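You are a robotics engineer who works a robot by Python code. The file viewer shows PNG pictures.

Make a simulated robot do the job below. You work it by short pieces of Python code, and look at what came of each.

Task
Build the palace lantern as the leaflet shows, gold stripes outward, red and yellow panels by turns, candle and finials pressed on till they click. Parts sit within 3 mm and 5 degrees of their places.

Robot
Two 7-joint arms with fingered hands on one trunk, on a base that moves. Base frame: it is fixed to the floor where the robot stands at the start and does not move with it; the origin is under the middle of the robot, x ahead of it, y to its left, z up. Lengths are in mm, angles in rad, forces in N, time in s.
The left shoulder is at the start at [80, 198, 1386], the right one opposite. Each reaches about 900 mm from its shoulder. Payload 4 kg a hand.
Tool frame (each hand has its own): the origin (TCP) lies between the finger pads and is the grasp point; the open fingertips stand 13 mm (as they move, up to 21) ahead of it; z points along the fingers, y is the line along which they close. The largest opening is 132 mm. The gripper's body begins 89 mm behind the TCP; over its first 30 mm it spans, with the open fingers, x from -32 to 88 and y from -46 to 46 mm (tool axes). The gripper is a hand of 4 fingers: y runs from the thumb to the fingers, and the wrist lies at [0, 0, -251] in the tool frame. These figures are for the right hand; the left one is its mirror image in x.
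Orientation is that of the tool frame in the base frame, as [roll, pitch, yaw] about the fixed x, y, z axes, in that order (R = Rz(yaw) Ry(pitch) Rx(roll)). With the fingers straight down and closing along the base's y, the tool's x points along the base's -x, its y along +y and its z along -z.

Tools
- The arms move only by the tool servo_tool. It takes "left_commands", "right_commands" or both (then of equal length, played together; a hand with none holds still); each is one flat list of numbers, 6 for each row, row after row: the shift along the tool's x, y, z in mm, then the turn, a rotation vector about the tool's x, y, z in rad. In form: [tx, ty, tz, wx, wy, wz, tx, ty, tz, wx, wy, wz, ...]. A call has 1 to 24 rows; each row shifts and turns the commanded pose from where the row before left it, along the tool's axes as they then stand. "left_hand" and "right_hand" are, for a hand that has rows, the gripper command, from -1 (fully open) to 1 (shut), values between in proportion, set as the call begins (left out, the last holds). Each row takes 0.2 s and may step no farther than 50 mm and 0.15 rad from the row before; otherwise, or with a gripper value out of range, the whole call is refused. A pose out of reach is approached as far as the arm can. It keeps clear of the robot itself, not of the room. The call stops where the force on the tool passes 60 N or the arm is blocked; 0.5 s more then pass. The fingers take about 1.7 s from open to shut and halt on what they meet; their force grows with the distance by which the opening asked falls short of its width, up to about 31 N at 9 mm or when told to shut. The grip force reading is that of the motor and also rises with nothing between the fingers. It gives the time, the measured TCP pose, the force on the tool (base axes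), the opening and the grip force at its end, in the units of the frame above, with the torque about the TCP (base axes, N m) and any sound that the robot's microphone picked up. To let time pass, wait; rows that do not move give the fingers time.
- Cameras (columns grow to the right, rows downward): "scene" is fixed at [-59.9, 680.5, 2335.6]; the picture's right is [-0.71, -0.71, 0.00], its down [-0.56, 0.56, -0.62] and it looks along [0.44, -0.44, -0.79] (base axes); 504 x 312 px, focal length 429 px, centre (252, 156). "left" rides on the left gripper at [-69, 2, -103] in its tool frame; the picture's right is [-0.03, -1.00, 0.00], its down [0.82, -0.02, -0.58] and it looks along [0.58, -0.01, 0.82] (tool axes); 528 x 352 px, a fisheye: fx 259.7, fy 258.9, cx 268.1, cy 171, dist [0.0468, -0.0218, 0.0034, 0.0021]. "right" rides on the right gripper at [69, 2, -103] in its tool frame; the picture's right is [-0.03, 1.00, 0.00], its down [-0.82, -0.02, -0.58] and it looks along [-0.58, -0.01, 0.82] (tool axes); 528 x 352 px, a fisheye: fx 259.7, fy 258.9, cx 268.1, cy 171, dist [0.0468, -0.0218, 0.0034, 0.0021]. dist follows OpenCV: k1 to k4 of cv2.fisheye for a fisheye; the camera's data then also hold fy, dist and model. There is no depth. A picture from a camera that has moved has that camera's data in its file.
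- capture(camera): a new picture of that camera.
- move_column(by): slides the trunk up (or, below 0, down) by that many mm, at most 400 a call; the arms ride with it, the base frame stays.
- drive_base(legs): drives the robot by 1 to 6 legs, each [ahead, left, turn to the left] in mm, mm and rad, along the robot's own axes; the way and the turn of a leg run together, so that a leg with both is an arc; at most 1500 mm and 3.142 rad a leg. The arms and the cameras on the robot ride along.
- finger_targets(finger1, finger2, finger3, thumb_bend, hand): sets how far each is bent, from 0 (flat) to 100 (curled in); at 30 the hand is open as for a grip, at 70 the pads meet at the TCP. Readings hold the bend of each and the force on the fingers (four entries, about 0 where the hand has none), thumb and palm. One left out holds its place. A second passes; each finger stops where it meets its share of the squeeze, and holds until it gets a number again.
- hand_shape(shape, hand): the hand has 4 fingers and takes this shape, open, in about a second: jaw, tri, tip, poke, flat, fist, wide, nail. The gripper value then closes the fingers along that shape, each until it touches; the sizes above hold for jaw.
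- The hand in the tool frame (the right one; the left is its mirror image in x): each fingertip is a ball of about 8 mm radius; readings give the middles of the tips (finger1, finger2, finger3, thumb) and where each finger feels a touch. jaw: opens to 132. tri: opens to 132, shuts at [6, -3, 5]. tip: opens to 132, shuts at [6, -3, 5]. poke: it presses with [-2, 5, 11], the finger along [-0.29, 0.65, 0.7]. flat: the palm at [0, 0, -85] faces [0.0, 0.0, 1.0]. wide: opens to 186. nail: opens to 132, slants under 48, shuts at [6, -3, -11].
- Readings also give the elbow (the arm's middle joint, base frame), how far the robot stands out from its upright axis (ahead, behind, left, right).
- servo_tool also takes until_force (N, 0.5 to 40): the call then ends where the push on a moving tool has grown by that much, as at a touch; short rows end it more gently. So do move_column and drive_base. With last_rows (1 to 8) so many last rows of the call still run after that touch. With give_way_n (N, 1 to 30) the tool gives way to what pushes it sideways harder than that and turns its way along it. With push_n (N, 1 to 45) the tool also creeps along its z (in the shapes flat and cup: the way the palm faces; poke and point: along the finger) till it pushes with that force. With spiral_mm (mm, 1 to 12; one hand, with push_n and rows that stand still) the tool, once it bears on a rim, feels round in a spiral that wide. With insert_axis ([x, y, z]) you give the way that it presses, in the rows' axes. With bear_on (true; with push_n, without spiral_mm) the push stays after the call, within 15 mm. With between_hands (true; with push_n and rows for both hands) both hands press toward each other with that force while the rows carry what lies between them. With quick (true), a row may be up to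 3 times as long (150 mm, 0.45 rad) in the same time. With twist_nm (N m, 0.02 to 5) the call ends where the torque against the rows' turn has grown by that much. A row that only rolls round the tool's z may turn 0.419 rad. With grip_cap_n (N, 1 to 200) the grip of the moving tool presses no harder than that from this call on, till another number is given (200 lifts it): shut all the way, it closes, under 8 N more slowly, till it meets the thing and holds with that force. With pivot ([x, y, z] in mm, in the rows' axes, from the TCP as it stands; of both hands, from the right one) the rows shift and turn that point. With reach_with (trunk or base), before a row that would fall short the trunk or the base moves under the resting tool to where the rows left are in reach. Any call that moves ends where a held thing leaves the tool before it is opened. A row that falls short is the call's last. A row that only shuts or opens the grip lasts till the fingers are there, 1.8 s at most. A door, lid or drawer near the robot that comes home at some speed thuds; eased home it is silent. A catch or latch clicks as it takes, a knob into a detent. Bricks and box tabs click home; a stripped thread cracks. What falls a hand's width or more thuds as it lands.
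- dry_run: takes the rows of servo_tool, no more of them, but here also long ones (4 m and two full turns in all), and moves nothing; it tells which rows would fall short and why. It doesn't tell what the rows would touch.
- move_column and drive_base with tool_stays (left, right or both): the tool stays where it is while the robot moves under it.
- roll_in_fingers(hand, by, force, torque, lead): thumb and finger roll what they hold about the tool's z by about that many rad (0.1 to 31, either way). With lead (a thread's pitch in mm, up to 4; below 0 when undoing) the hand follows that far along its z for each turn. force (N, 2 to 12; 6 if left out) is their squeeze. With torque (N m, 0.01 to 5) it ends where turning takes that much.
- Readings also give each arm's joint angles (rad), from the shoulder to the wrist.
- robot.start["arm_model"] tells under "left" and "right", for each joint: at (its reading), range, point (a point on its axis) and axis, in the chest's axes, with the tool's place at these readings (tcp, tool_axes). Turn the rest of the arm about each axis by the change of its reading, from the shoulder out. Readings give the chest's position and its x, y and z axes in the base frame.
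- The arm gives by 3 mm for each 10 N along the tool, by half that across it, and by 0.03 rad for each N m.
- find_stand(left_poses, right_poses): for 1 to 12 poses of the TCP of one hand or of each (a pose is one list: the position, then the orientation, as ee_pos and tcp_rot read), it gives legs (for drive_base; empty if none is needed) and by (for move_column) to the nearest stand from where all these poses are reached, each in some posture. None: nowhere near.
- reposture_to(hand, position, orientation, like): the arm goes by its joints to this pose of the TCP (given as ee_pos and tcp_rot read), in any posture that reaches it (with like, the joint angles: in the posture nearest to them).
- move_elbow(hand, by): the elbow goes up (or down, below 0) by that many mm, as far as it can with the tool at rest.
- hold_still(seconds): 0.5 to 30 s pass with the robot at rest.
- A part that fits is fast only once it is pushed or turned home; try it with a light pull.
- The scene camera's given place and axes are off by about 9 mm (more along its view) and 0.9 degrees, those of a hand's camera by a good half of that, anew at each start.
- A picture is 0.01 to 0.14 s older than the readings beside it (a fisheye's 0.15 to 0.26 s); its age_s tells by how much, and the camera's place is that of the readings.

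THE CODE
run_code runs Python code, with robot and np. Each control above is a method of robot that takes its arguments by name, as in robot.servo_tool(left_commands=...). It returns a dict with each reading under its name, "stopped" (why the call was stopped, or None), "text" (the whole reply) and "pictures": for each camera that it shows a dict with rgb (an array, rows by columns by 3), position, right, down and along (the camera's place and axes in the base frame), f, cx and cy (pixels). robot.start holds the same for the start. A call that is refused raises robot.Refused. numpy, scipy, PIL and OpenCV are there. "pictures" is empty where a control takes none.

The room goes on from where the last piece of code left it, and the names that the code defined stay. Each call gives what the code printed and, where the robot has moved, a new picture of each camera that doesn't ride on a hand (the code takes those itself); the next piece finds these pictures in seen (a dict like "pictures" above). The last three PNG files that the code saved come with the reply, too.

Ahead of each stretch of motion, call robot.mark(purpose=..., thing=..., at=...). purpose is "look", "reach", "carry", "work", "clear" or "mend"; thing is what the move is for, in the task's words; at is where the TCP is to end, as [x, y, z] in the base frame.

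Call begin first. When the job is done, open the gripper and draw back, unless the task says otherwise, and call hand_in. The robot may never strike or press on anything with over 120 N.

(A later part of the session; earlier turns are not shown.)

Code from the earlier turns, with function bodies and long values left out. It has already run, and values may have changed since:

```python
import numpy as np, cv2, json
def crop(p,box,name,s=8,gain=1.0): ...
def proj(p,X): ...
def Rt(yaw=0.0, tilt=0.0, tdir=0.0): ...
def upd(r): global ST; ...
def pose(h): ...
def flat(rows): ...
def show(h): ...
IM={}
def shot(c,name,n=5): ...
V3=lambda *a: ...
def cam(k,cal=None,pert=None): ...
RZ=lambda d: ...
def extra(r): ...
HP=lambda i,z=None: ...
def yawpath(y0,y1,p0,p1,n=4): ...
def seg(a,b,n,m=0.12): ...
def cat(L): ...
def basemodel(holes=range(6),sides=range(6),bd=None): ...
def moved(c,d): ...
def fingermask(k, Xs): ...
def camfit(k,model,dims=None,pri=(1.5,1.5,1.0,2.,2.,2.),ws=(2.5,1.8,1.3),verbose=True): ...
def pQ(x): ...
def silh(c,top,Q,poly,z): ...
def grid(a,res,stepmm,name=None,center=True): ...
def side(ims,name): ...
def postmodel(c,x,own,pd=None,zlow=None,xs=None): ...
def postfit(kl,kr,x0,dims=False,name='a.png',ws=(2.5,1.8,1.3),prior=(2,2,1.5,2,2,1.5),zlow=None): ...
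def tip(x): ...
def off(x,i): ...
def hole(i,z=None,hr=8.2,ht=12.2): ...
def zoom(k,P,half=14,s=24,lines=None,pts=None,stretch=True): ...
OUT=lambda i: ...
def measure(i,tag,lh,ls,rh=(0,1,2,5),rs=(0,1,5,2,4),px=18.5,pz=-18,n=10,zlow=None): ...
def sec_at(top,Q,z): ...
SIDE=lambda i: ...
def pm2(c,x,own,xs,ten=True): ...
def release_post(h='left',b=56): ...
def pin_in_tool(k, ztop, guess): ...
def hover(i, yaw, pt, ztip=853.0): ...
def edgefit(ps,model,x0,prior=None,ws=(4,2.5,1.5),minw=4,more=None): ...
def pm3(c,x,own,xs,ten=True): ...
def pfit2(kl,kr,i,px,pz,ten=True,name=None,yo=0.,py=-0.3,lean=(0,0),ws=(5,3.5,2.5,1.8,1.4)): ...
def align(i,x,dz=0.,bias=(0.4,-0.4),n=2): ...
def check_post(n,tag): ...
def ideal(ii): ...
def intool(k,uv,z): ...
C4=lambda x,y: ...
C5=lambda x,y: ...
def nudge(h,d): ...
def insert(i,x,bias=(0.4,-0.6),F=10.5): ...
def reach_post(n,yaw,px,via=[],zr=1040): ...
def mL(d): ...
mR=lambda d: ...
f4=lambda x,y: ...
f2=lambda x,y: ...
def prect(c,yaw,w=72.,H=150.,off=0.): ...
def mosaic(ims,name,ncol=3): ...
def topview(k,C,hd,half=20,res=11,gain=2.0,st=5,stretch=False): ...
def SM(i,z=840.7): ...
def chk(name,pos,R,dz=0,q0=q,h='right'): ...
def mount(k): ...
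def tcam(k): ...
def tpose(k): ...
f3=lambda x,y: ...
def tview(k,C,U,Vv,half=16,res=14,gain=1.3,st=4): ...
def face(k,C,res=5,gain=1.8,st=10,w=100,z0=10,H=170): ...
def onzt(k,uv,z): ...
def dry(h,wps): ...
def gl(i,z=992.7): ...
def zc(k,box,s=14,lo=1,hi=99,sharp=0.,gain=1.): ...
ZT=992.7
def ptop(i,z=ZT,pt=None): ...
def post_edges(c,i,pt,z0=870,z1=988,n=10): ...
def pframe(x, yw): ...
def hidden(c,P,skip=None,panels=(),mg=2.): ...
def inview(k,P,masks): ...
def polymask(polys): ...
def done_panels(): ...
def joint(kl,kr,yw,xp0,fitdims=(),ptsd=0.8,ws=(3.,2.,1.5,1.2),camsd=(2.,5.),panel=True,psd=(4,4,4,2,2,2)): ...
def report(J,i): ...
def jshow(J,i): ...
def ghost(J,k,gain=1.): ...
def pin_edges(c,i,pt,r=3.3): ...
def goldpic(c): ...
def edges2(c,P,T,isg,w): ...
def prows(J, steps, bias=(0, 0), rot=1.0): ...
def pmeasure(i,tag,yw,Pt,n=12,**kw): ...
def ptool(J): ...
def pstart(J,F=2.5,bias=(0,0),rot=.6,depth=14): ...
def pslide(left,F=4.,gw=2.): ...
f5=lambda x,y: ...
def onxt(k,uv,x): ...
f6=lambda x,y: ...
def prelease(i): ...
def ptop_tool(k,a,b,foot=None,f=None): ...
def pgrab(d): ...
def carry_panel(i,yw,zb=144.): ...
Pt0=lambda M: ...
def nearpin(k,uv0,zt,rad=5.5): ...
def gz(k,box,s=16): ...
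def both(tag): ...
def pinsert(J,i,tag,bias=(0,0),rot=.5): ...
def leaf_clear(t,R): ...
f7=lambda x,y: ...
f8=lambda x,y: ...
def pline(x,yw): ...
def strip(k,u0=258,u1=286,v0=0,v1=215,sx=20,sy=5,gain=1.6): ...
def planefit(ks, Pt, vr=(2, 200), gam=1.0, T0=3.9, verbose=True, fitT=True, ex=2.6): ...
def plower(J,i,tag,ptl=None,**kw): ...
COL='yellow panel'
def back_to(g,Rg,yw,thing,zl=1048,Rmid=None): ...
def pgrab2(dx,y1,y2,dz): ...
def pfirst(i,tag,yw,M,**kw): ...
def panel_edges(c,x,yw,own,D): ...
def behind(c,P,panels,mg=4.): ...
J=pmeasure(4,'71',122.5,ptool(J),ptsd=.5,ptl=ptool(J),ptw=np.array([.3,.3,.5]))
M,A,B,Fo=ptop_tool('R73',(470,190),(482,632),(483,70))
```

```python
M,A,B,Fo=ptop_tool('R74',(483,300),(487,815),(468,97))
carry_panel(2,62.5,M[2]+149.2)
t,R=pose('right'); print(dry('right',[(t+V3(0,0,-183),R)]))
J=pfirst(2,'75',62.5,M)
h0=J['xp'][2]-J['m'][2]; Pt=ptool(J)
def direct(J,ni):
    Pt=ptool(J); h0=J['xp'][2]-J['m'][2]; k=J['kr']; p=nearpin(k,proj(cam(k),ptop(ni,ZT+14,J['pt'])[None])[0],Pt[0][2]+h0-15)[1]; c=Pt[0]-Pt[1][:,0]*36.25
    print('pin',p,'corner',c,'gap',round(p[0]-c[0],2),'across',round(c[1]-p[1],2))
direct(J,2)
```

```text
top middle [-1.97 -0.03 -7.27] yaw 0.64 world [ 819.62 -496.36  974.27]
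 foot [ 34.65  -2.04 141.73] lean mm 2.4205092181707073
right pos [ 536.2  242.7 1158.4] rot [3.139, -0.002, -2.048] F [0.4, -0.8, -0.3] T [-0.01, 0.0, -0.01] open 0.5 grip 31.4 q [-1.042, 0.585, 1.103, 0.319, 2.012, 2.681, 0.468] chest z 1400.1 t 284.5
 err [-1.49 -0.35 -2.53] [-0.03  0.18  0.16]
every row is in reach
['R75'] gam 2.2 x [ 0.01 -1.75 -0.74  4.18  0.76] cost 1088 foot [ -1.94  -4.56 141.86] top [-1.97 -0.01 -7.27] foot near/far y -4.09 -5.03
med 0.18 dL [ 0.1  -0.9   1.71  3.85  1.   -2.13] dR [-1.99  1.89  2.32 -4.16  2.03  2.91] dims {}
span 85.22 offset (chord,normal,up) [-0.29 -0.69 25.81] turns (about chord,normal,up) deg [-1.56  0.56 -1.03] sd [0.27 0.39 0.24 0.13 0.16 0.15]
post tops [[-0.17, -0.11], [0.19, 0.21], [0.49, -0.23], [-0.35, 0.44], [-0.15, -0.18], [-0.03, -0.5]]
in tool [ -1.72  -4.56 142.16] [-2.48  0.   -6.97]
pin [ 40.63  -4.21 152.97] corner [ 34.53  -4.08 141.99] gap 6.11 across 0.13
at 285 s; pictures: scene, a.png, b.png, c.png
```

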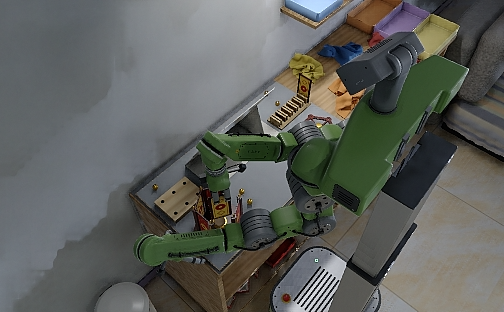

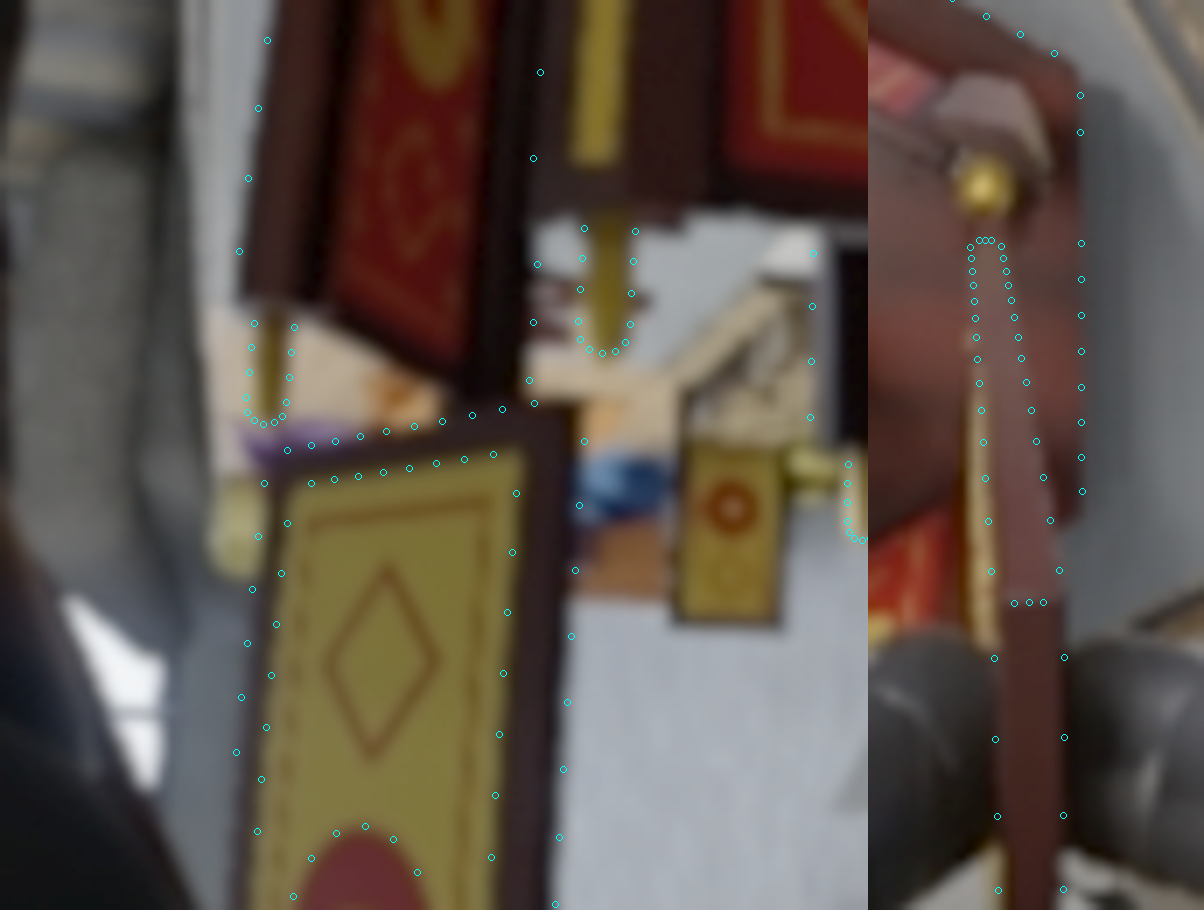

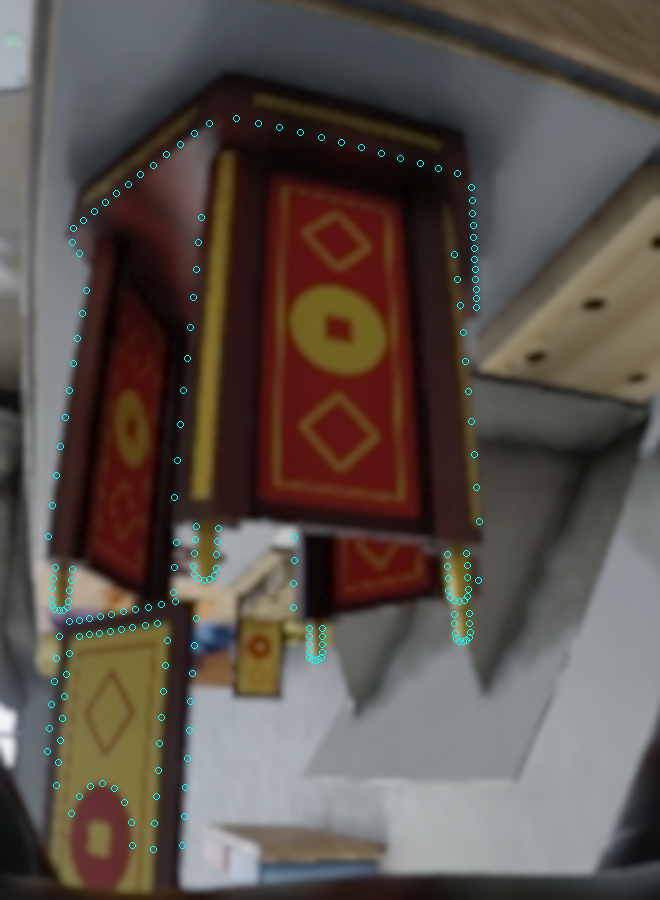

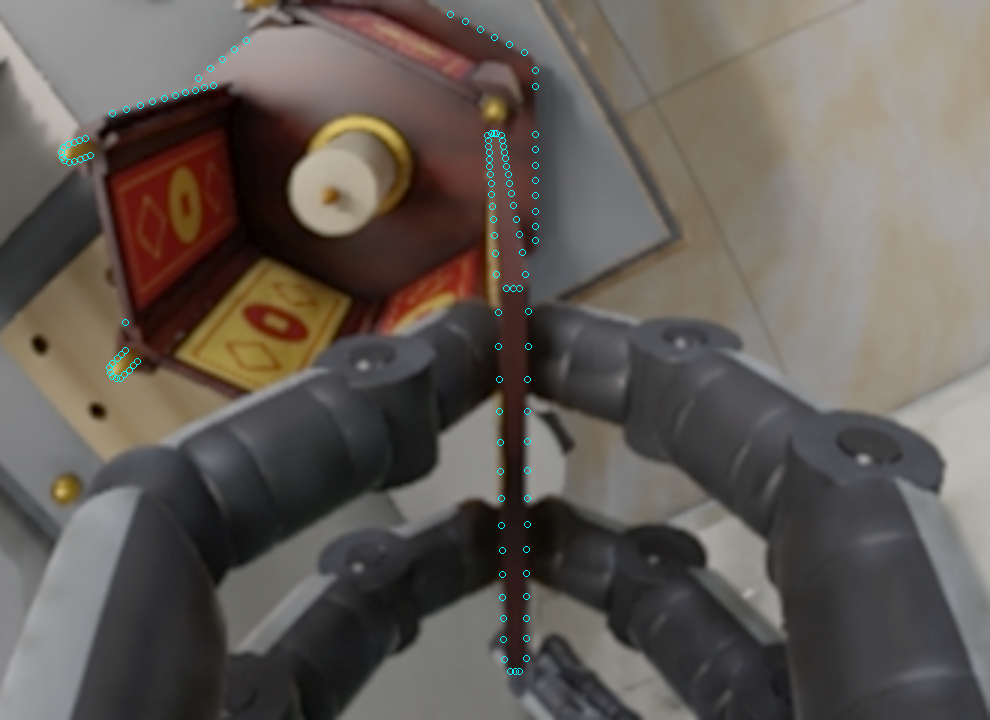

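```python
J=plower(J,2,'76',ptw=np.array([.3,.3,.5])); direct(J,2)
```

```text
right pos [ 538.8  239.  1137.9] rot [3.112, 0.005, -2.032] F [-0.2, 0.1, -0.9] T [-0.02, -0.01, -0.01] open 0.5 grip 30.9 q [-1.023, 0.529, 1.105, 0.351, 2.103, 2.606, 0.51] chest z 1400.3 t 285.8
med 0.17 dL [ 0.29  0.88 -0.25 -1.95  1.31  0.28] dR [0.89 0.47 0.86 0.57 0.64 0.71] dims {}
span 84.74 offset (chord,normal,up) [-0.19 -1.45  6.7 ] turns (about chord,normal,up) deg [-0.12  0.29 -0.14] sd [0.24 0.37 0.25 0.12 0.15 0.14]
post tops [[-0.05, -0.08], [0.22, 0.21], [0.1, 0.08], [-0.66, 0.17], [0.04, -0.15], [0.13, -0.44]]
in tool [ -1.79  -4.55 142.08]
pin [ 40.46  -2.47 133.78] corner [ 34.46  -4.07 141.93] gap 6.0 across -1.6
at 286 s; pictures: scene, a.png
```

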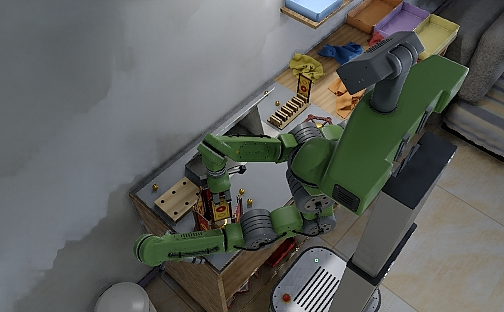

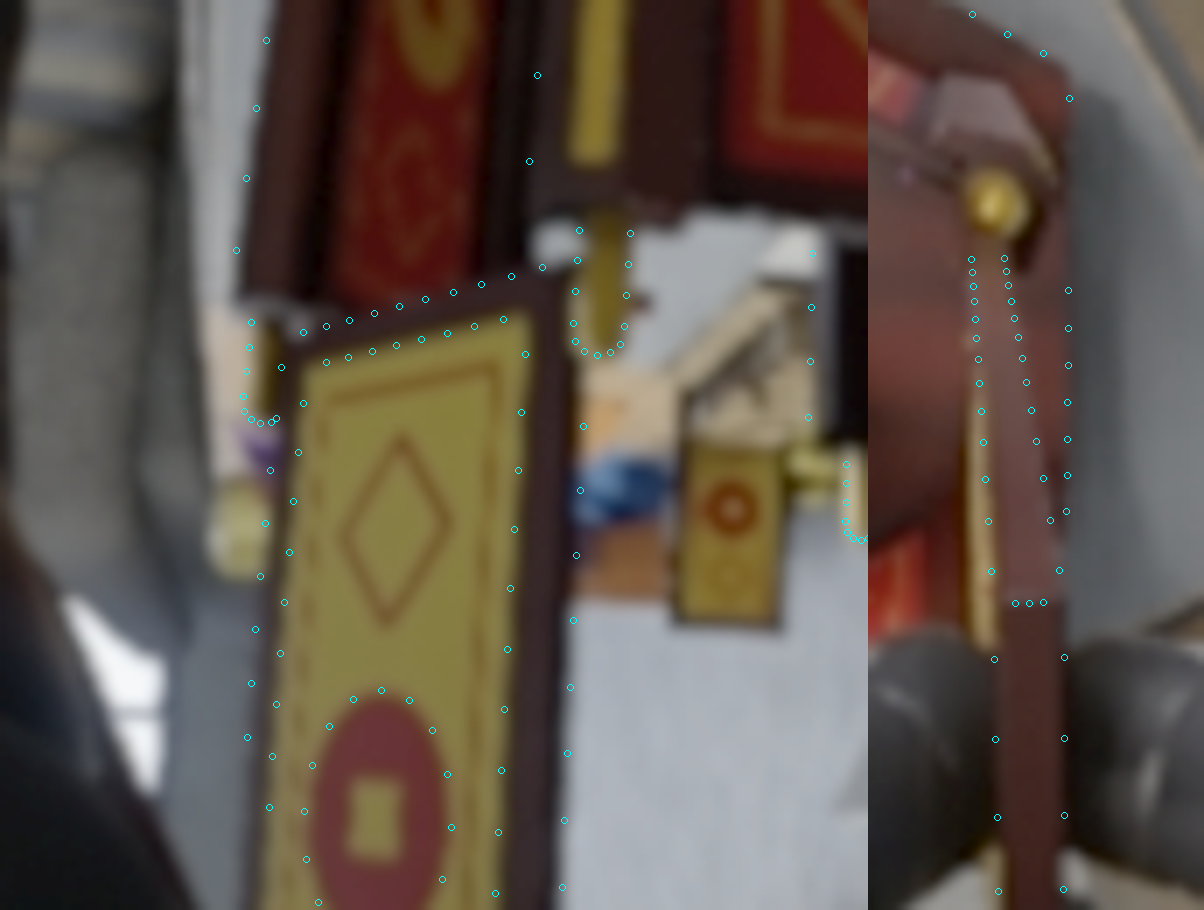

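```python
r=pinsert(J,2,'77',rot=.6)
```

```text
STOPPED: stopped in row 7 (right hand): the force on the tool changed by as much as was asked; the commanded pose now lies on the row's line, as far along as the tool got
{'stopped in row 7 (right hand)': "the force on the tool changed by as much as was asked; the commanded pose now lies on the row's line, as far along as the tool got"} []
right pos [ 539.3  242.8 1135.5] rot [3.116, 0.01, -2.033] F [0.3, 0.3, 0.0] T [-0.02, 0.02, 0.02] open 0.5 grip 30.5 q [-1.026, 0.524, 1.089, 0.374, 2.112, 2.592, 0.524] chest z 1400.3 t 287.6
foot now at 4.3 stopped in row 7 (right hand): the force on the tool changed by as much as was asked; the commanded pose now lies on the row's line, as far along as the tool got
at 288 s; pictures: scene, a.png
```

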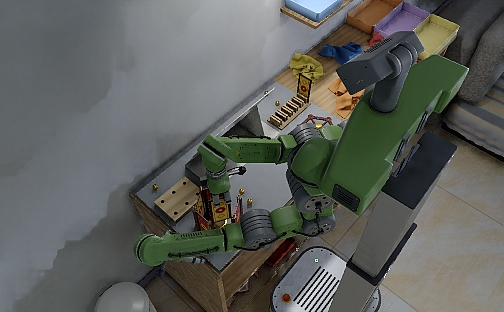

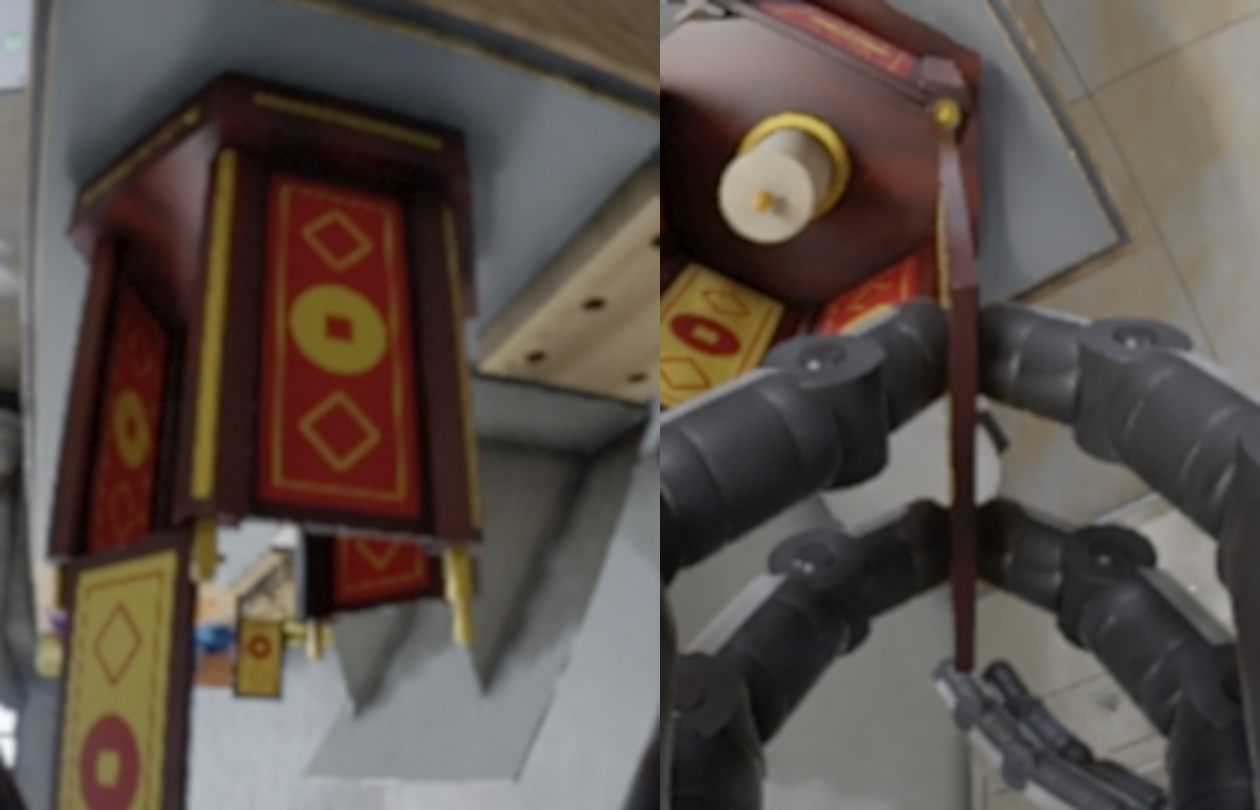

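```python
shot('right','R78',16); Pt=planefit(['R78'],ptool(J),gam=2.2)
J=pmeasure(2,'78',62.5,Pt,ptsd=.7,ptl=Pt,ptw=np.array([.6,.6,.6]),n=16); direct(J,2)
mosaic([zc('R78',(254,22,284,62),14,sharp=.5),zc('L78',(180,190,250,240),11,sharp=.5)],'b.png')
```

```text
['R78'] gam 2.2 x [-0.06  0.1  -0.06  4.1   0.72] cost 984 foot [ -1.79  -4.34 142.09] top [-2.47 -0.06 -7.05] foot near/far y -3.82 -4.86
med 0.19 dL [-0.24 -0.37 -0.09  0.12 -1.07 -1.09] dR [ 0.06 -1.94 -2.13  0.61  0.04 -2.55] dims {}
span 84.54 offset (chord,normal,up) [ 1.53 -0.49  2.55] turns (about chord,normal,up) deg [-0.1  -0.11 -0.16] sd [0.28 0.45 0.25 0.13 0.18 0.15]
post tops [[-0.2, 0.13], [0.22, 0.21], [0.25, 0.15], [-0.56, 0.05], [-0.15, 0.03], [0.04, -0.31]]
in tool [ -1.77  -4.33 141.94]
pin [ 41.98  -3.09 129.49] corner [ 34.48  -3.81 141.81] gap 7.5 across -0.72
at 288 s; pictures: a.png, b.png
```

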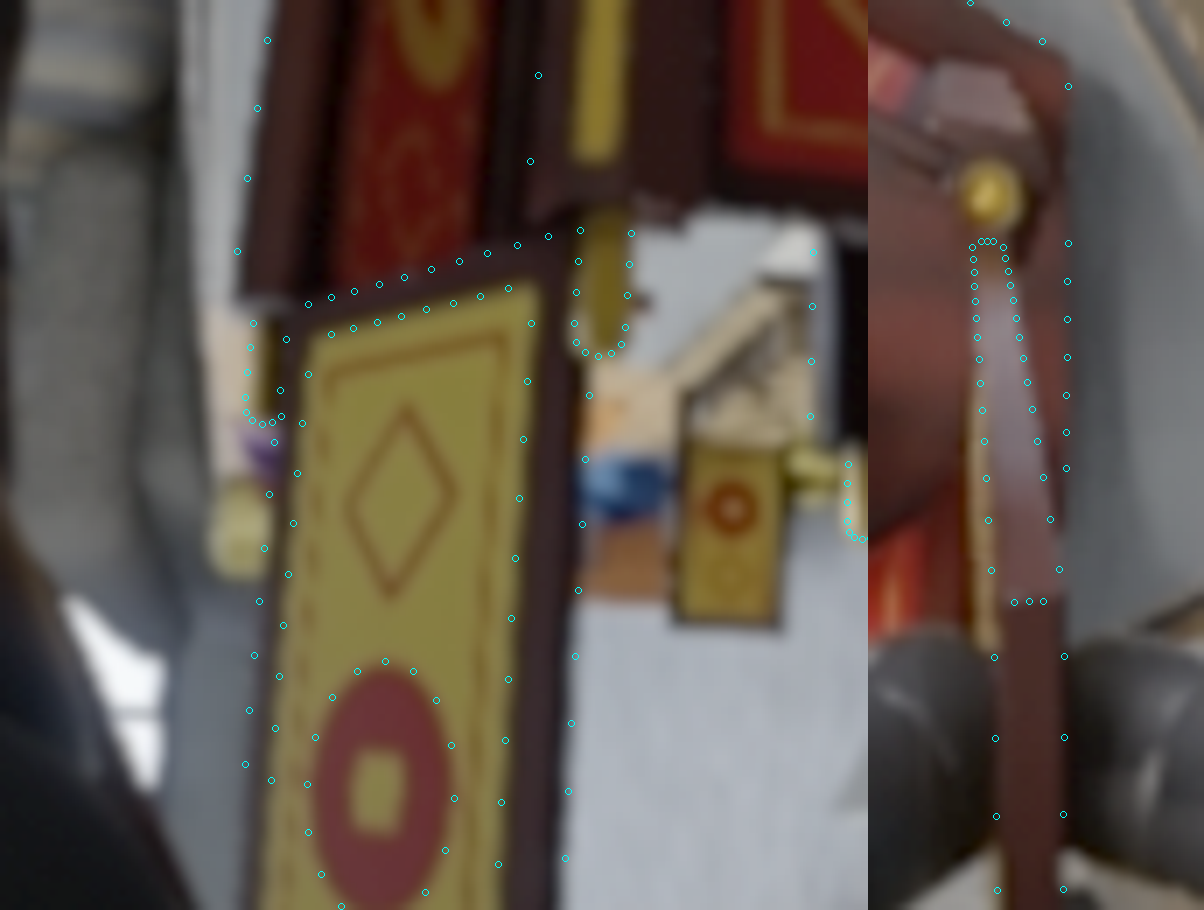

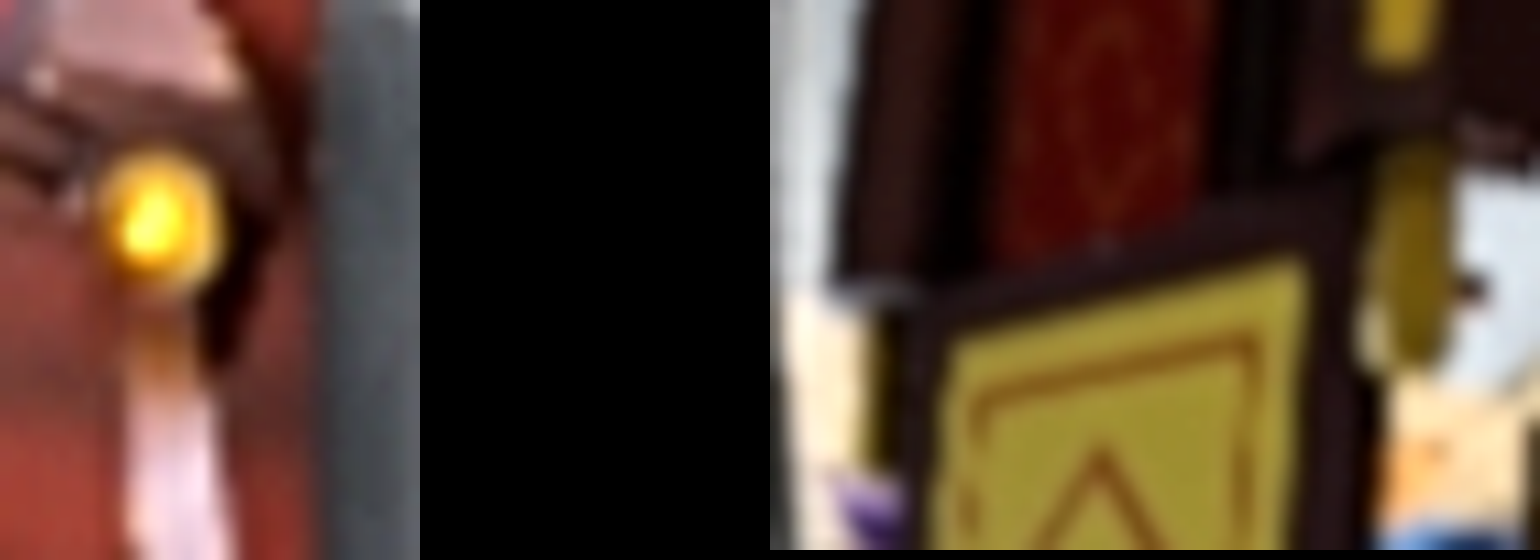

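```python
r=pinsert(J,2,'79',bias=(-0.5,0.1),rot=0.)
```

```text
STOPPED: stopped in row 4 (right hand): the force on the tool changed by as much as was asked; the commanded pose now lies on the row's line, as far along as the tool got
{'stopped in row 4 (right hand)': "the force on the tool changed by as much as was asked; the commanded pose now lies on the row's line, as far along as the tool got"} []
right pos [ 536.4  239.9 1134.1] rot [3.116, 0.01, -2.033] F [1.3, 0.2, 0.9] T [0.03, -0.01, 0.01] open 0.3 grip 30.8 q [-1.028, 0.508, 1.105, 0.377, 2.107, 2.597, 0.52] chest z 1400.3 t 289.0
foot now at 1.2 stopped in row 4 (right hand): the force on the tool changed by as much as was asked; the commanded pose now lies on the row's line, as far along as the tool got
at 289 s; pictures: scene, a.png
```

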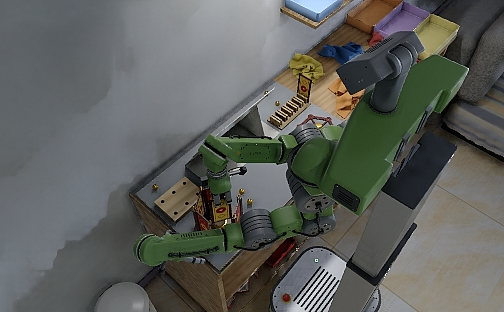

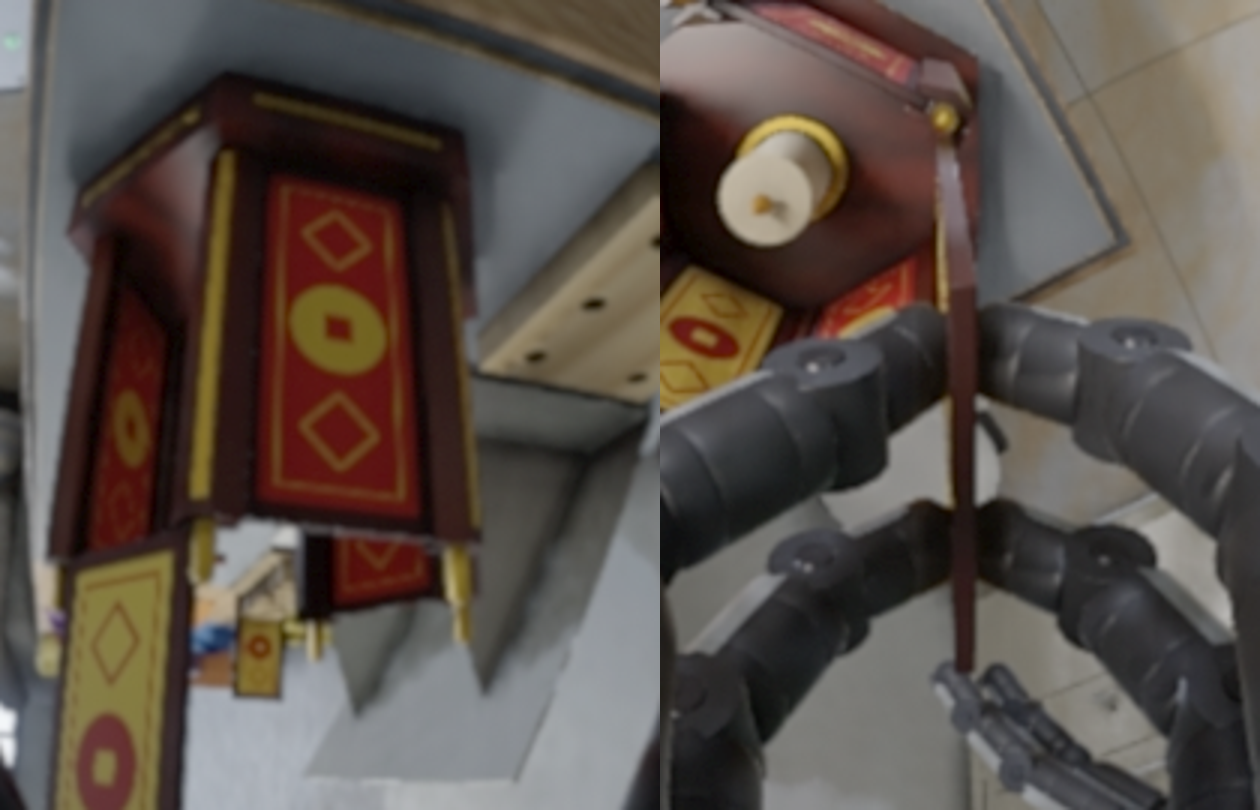

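```python
shot('right','R80',16); Pt=planefit(['R80'],ptool(J),gam=2.2)
J=pmeasure(2,'80',62.5,Pt,ptsd=1.0,ptl=Pt,ptw=np.array([.6,.6,.6]),n=24); direct(J,2)
mosaic([zc('R80',(254,22,284,62),14,sharp=.5),zc('R75',(254,18,284,58),14,sharp=.5),zc('R76',(254,22,284,62),14,sharp=.5)],'b.png')
mosaic([zc(k,(220,190,255,232),11,sharp=.5,gain=1.5) for k in('L71','L72','L75','L76','L78','L80')],'c.png')
```

```text
['R80'] gam 2.2 x [-0.04 -0.17  0.12  4.17  0.7 ] cost 1277 foot [ -1.76  -4.81 141.92] top [-2.36 -0.09 -7.2 ] foot near/far y -4.36 -5.26
med 0.18 dL [ 0.07 -0.16 -0.01 -0.16 -0.26 -0.18] dR [-0.01 -0.35  0.37 -0.93 -1.28 -0.9 ] dims {}
span 84.46 offset (chord,normal,up) [ 0.9  -0.57  2.52] turns (about chord,normal,up) deg [-0.32 -0.54 -0.52] sd [0.32 0.51 0.28 0.13 0.19 0.16]
post tops [[-0.45, -0.06], [0.22, 0.21], [0.13, 0.12], [-1.26, 0.21], [-0.27, -0.14], [-0.12, -0.59]]
in tool [ -2.44  -4.82 141.87]
pin [ 40.61  -3.86 129.38] corner [ 33.81  -4.38 141.89] gap 6.79 across -0.52
at 289 s; pictures: a.png, b.png, c.png
```

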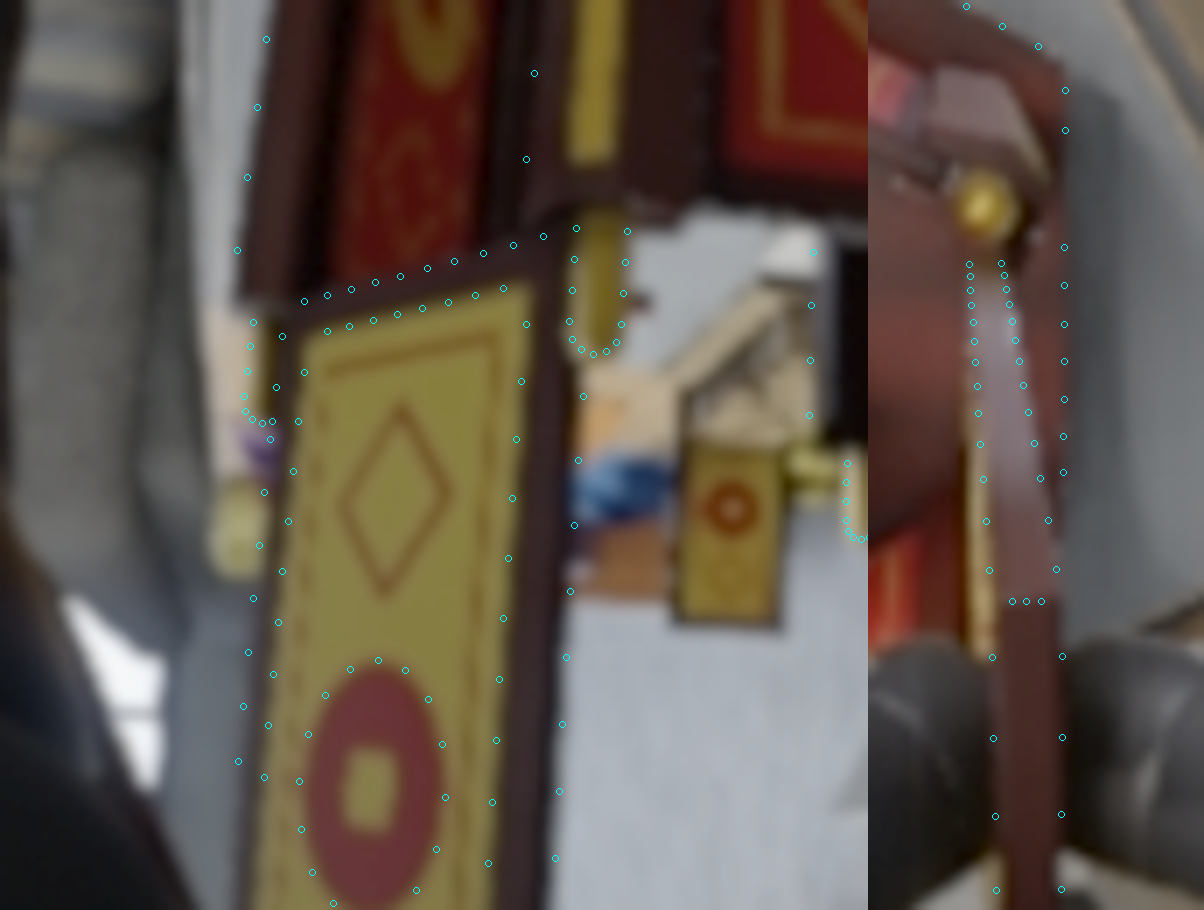

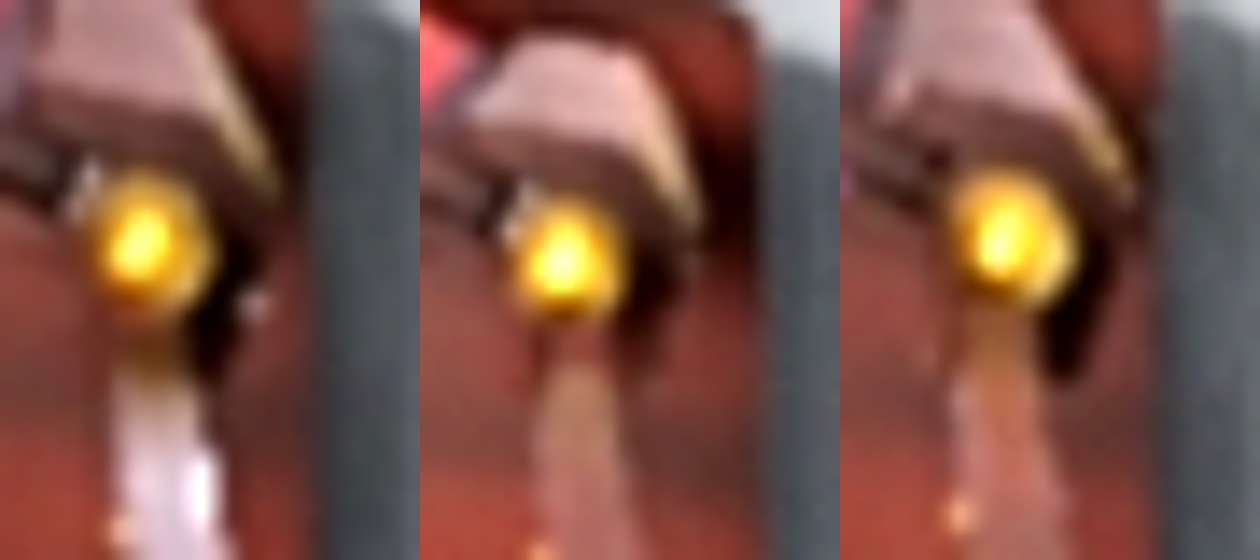

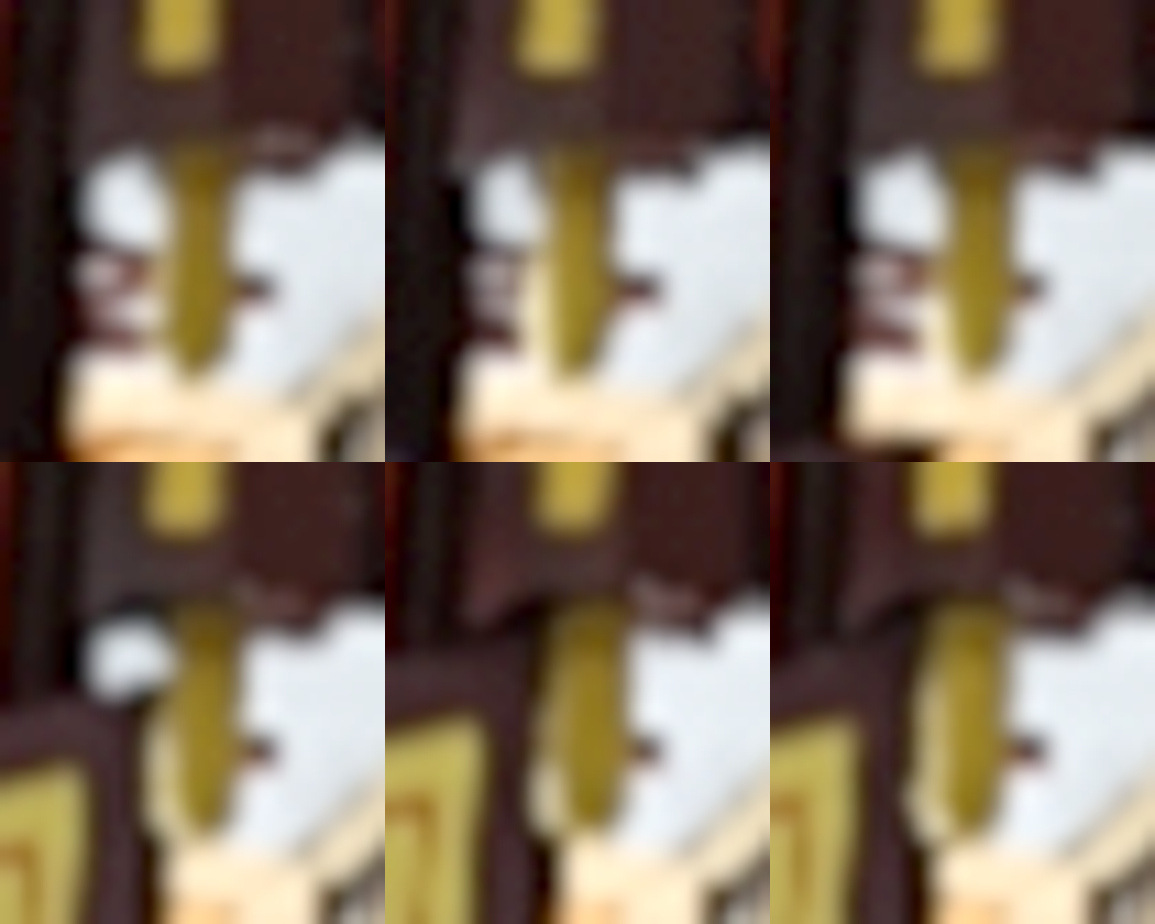

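```python
robot.mark(purpose='mend',thing=COL,at=[float(v) for v in pose('right')[0]+V3(-1,0,3)])
t,R=tpose('R80'); rows=prows(J,(5.6,),bias=(-0.4,0.15),rot=.7)
up=R.T@V3(0,0,2.5); rows=[list(up)+[0,0,0],list(np.array(rows[0][:3])-up)+list(rows[0][3:])]
r=upd(robot.servo_tool(right_commands=flat(rows))); extra(r); show('right')
shot('right','R81',16); Pt=planefit(['R81'],ptool(J),gam=2.2)
J=pmeasure(2,'81',62.5,Pt,ptsd=1.0,ptl=Pt,ptw=np.array([.6,.6,.6]),n=24); direct(J,2)
```

```text
right pos [ 536.4  239.  1138.3] rot [3.111, 0.003, -2.024] F [-0.6, 0.4, 0.0] T [-0.03, 0.03, 0.0] open 0.4 grip 31.1 q [-1.026, 0.525, 1.107, 0.349, 2.101, 2.611, 0.499] chest z 1400.3 t 289.7
['R81'] gam 2.2 x [-0.03  0.11 -0.13  4.11  0.66] cost 1064 foot [ -2.44  -4.57 141.87] top [-2.38 -0.13 -7.26] foot near/far y -4.05 -5.09
med 0.18 dL [ 0.26  0.07  0.25  0.87  0.13 -0.82] dR [ 0.68  1.56  0.    3.58 -0.57  1.96] dims {}
span 85.32 offset (chord,normal,up) [-1.01 -0.99  5.09] turns (about chord,normal,up) deg [-0.02  0.11 -0.06] sd [0.31 0.51 0.26 0.13 0.18 0.16]
post tops [[-0.37, -0.14], [0.15, -0.24], [0.13, -0.21], [-0.98, 0.72], [-0.05, -0.43], [-0.12, -0.59]]
in tool [ -2.52  -4.58 142.04]
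pin [ 39.24  -2.84 132.13] corner [ 33.73  -4.06 142.04] gap 5.5 across -1.22
at 290 s; pictures: scene, a.png
```

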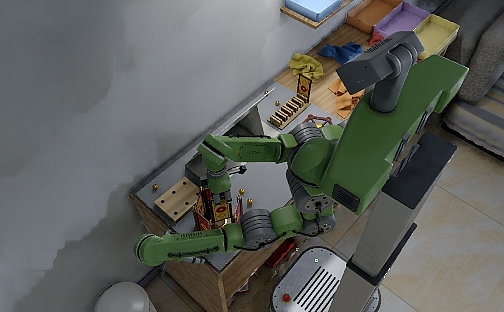

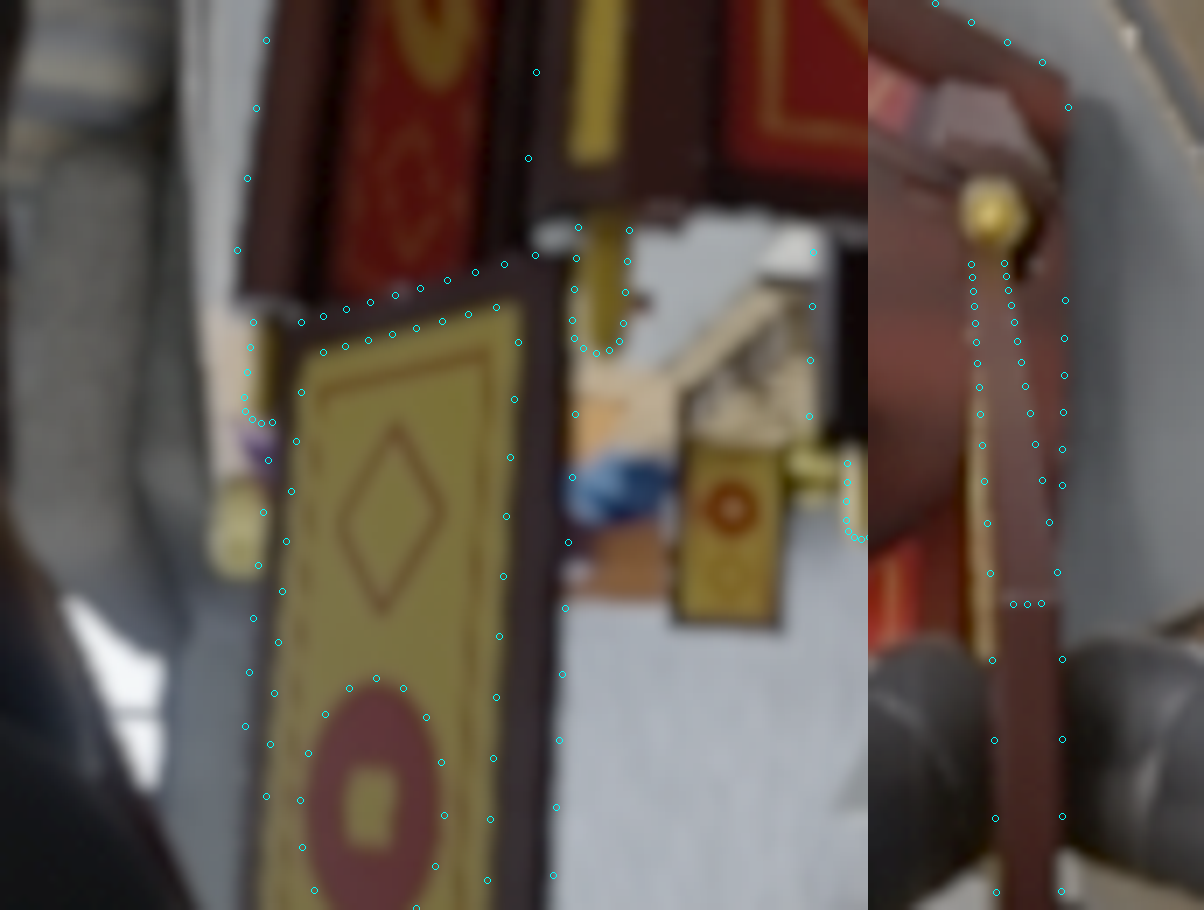

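```python
t,R=tpose('R81'); nudge('right',R.T@(J['F']@V3(0.2,1.2,-1.0)))
J=pmeasure(2,'82',62.5,ptool(J),ptsd=1.0,ptl=ptool(J),ptw=np.array([.3,.3,.3]),n=16); direct(J,2)
```

```text
med 0.18 dL [ 0.24 -0.1   0.39  0.55  0.84 -0.6 ] dR [-0.01 -1.35  1.22 -2.98  2.01  0.26] dims {}
span 85.59 offset (chord,normal,up) [-1.78 -0.33  4.97] turns (about chord,normal,up) deg [0.01 0.1  0.02] sd [0.32 0.46 0.28 0.13 0.16 0.16]
post tops [[-0.63, -0.04], [0.22, 0.21], [-0.01, -0.11], [-0.84, 0.98], [0.08, -0.59], [-0.24, -0.4]]
in tool [ -2.51  -4.57 142.1 ]
pin [ 38.62  -3.43 132.07] corner [ 33.74  -4.07 142.1 ] gap 4.88 across -0.64
at 290 s; pictures: scene, a.png
```

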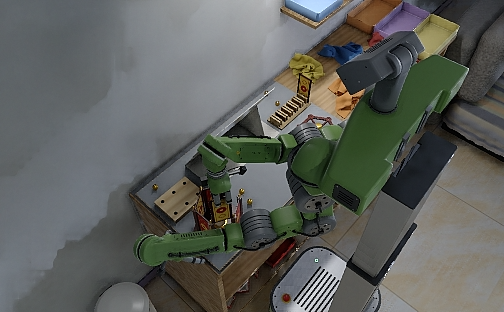

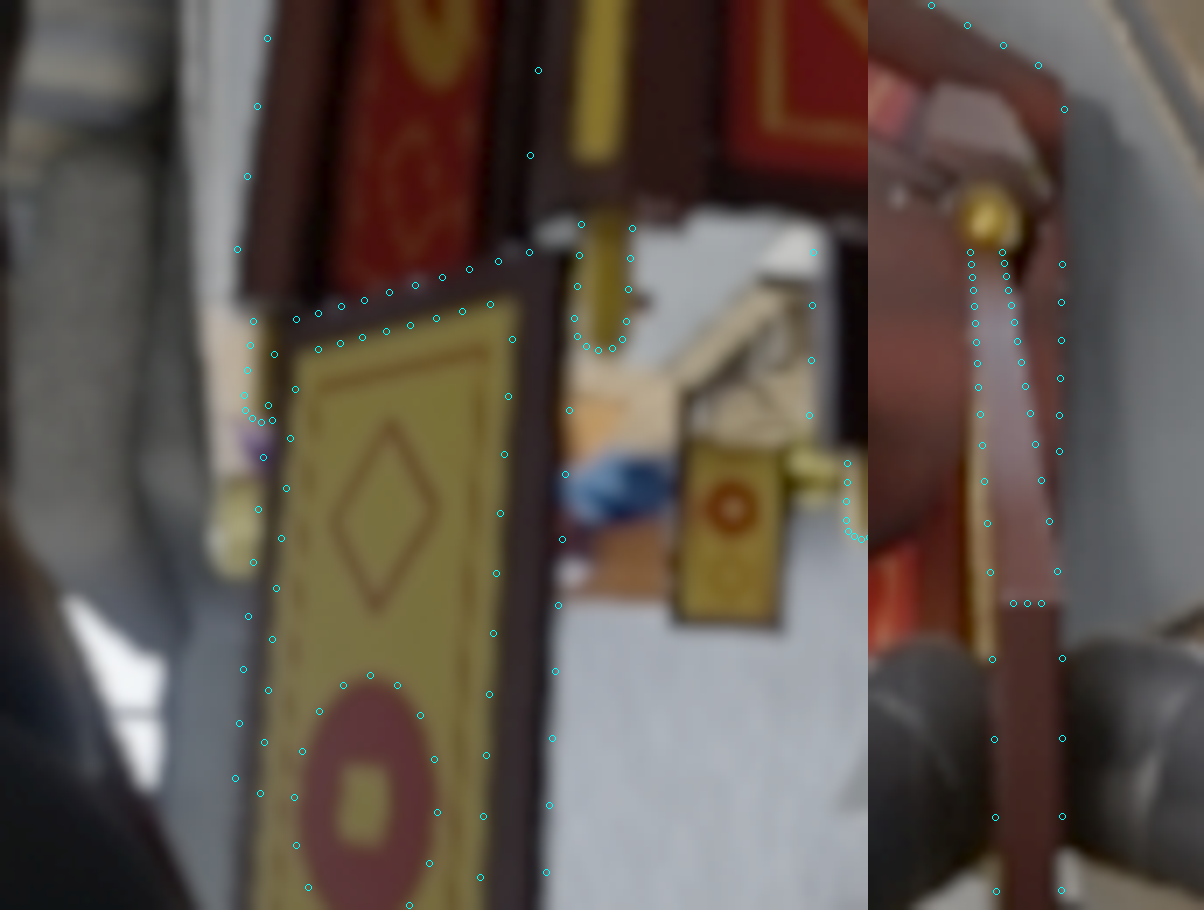

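```python
t,R=tpose('R82'); nudge('right',R.T@(J['F']@V3(0.4,0.3,-1.6)))
J=pmeasure(2,'83',62.5,ptool(J),ptsd=1.0,ptl=ptool(J),ptw=np.array([.3,.3,.3]),n=16); direct(J,2)
```

```text
med 0.2 dL [ 0.18  0.08  0.28  1.09  0.32 -0.07] dR [-0.01  0.04 -0.19  1.11  0.66  0.42] dims {}
span 86.05 offset (chord,normal,up) [-1.5   0.96  3.33] turns (about chord,normal,up) deg [0.13 0.05 0.12] sd [0.32 0.46 0.29 0.13 0.16 0.16]
post tops [[-0.41, -0.21], [0.22, 0.21], [0.04, -0.26], [-0.53, 1.21], [0.13, -0.5], [-0.34, -0.73]]
in tool [ -2.55  -4.57 142.1 ]
pin [ 39.12  -4.59 130.43] corner [ 33.7   -4.09 142.11] gap 5.42 across 0.51
at 291 s; pictures: scene, a.png
```

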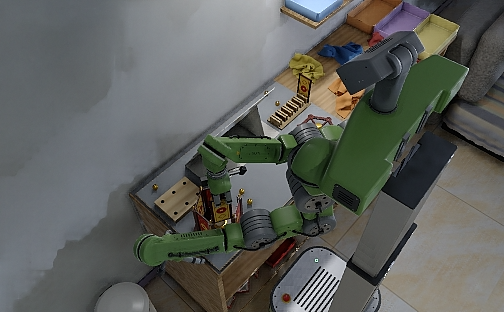

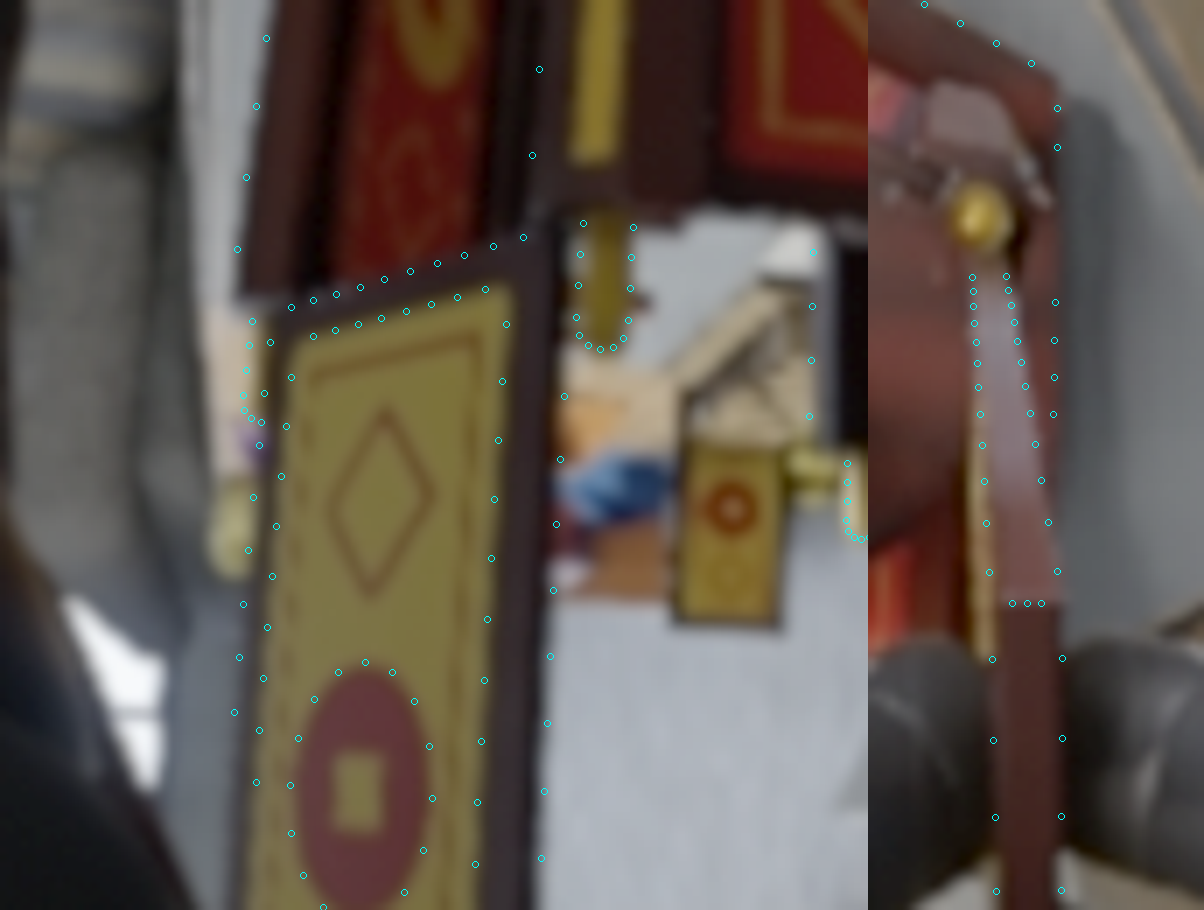

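```python
r=pinsert(J,2,'84',bias=(-0.7,0.25),rot=0.)
```

```text
right pos [ 535.9  241.3 1117.9] rot [3.113, 0.003, -2.024] F [-0.1, -0.5, -0.4] T [0.03, 0.0, 0.01] open 0.4 grip 30.9 q [-1.03, 0.499, 1.056, 0.408, 2.133, 2.569, 0.536] chest z 1400.3 t 293.1
foot now at -14.2 None
STOPPED: stopped in row 14 (right hand): the force on the tool changed by as much as was asked; the commanded pose now lies on the row's line, as far along as the tool got
{'stopped in row 14 (right hand)': "the force on the tool changed by as much as was asked; the commanded pose now lies on the row's line, as far along as the tool got"} []
right pos [536.2 242.3 984.2] rot [3.111, 0.003, -2.024] F [-0.5, -0.1, 1.5] T [-0.03, -0.01, -0.05] open 1.7 grip 30.9 q [-1.03, 0.449, 0.688, 0.635, 2.391, 2.206, 0.789] chest z 1400.3 t 299.7
to go 4.1 stopped in row 14 (right hand): the force on the tool changed by as much as was asked; the commanded pose now lies on the row's line, as far along as the tool got [   0.3    1.  -133.7]
at 300 s; pictures: scene, a.png
```

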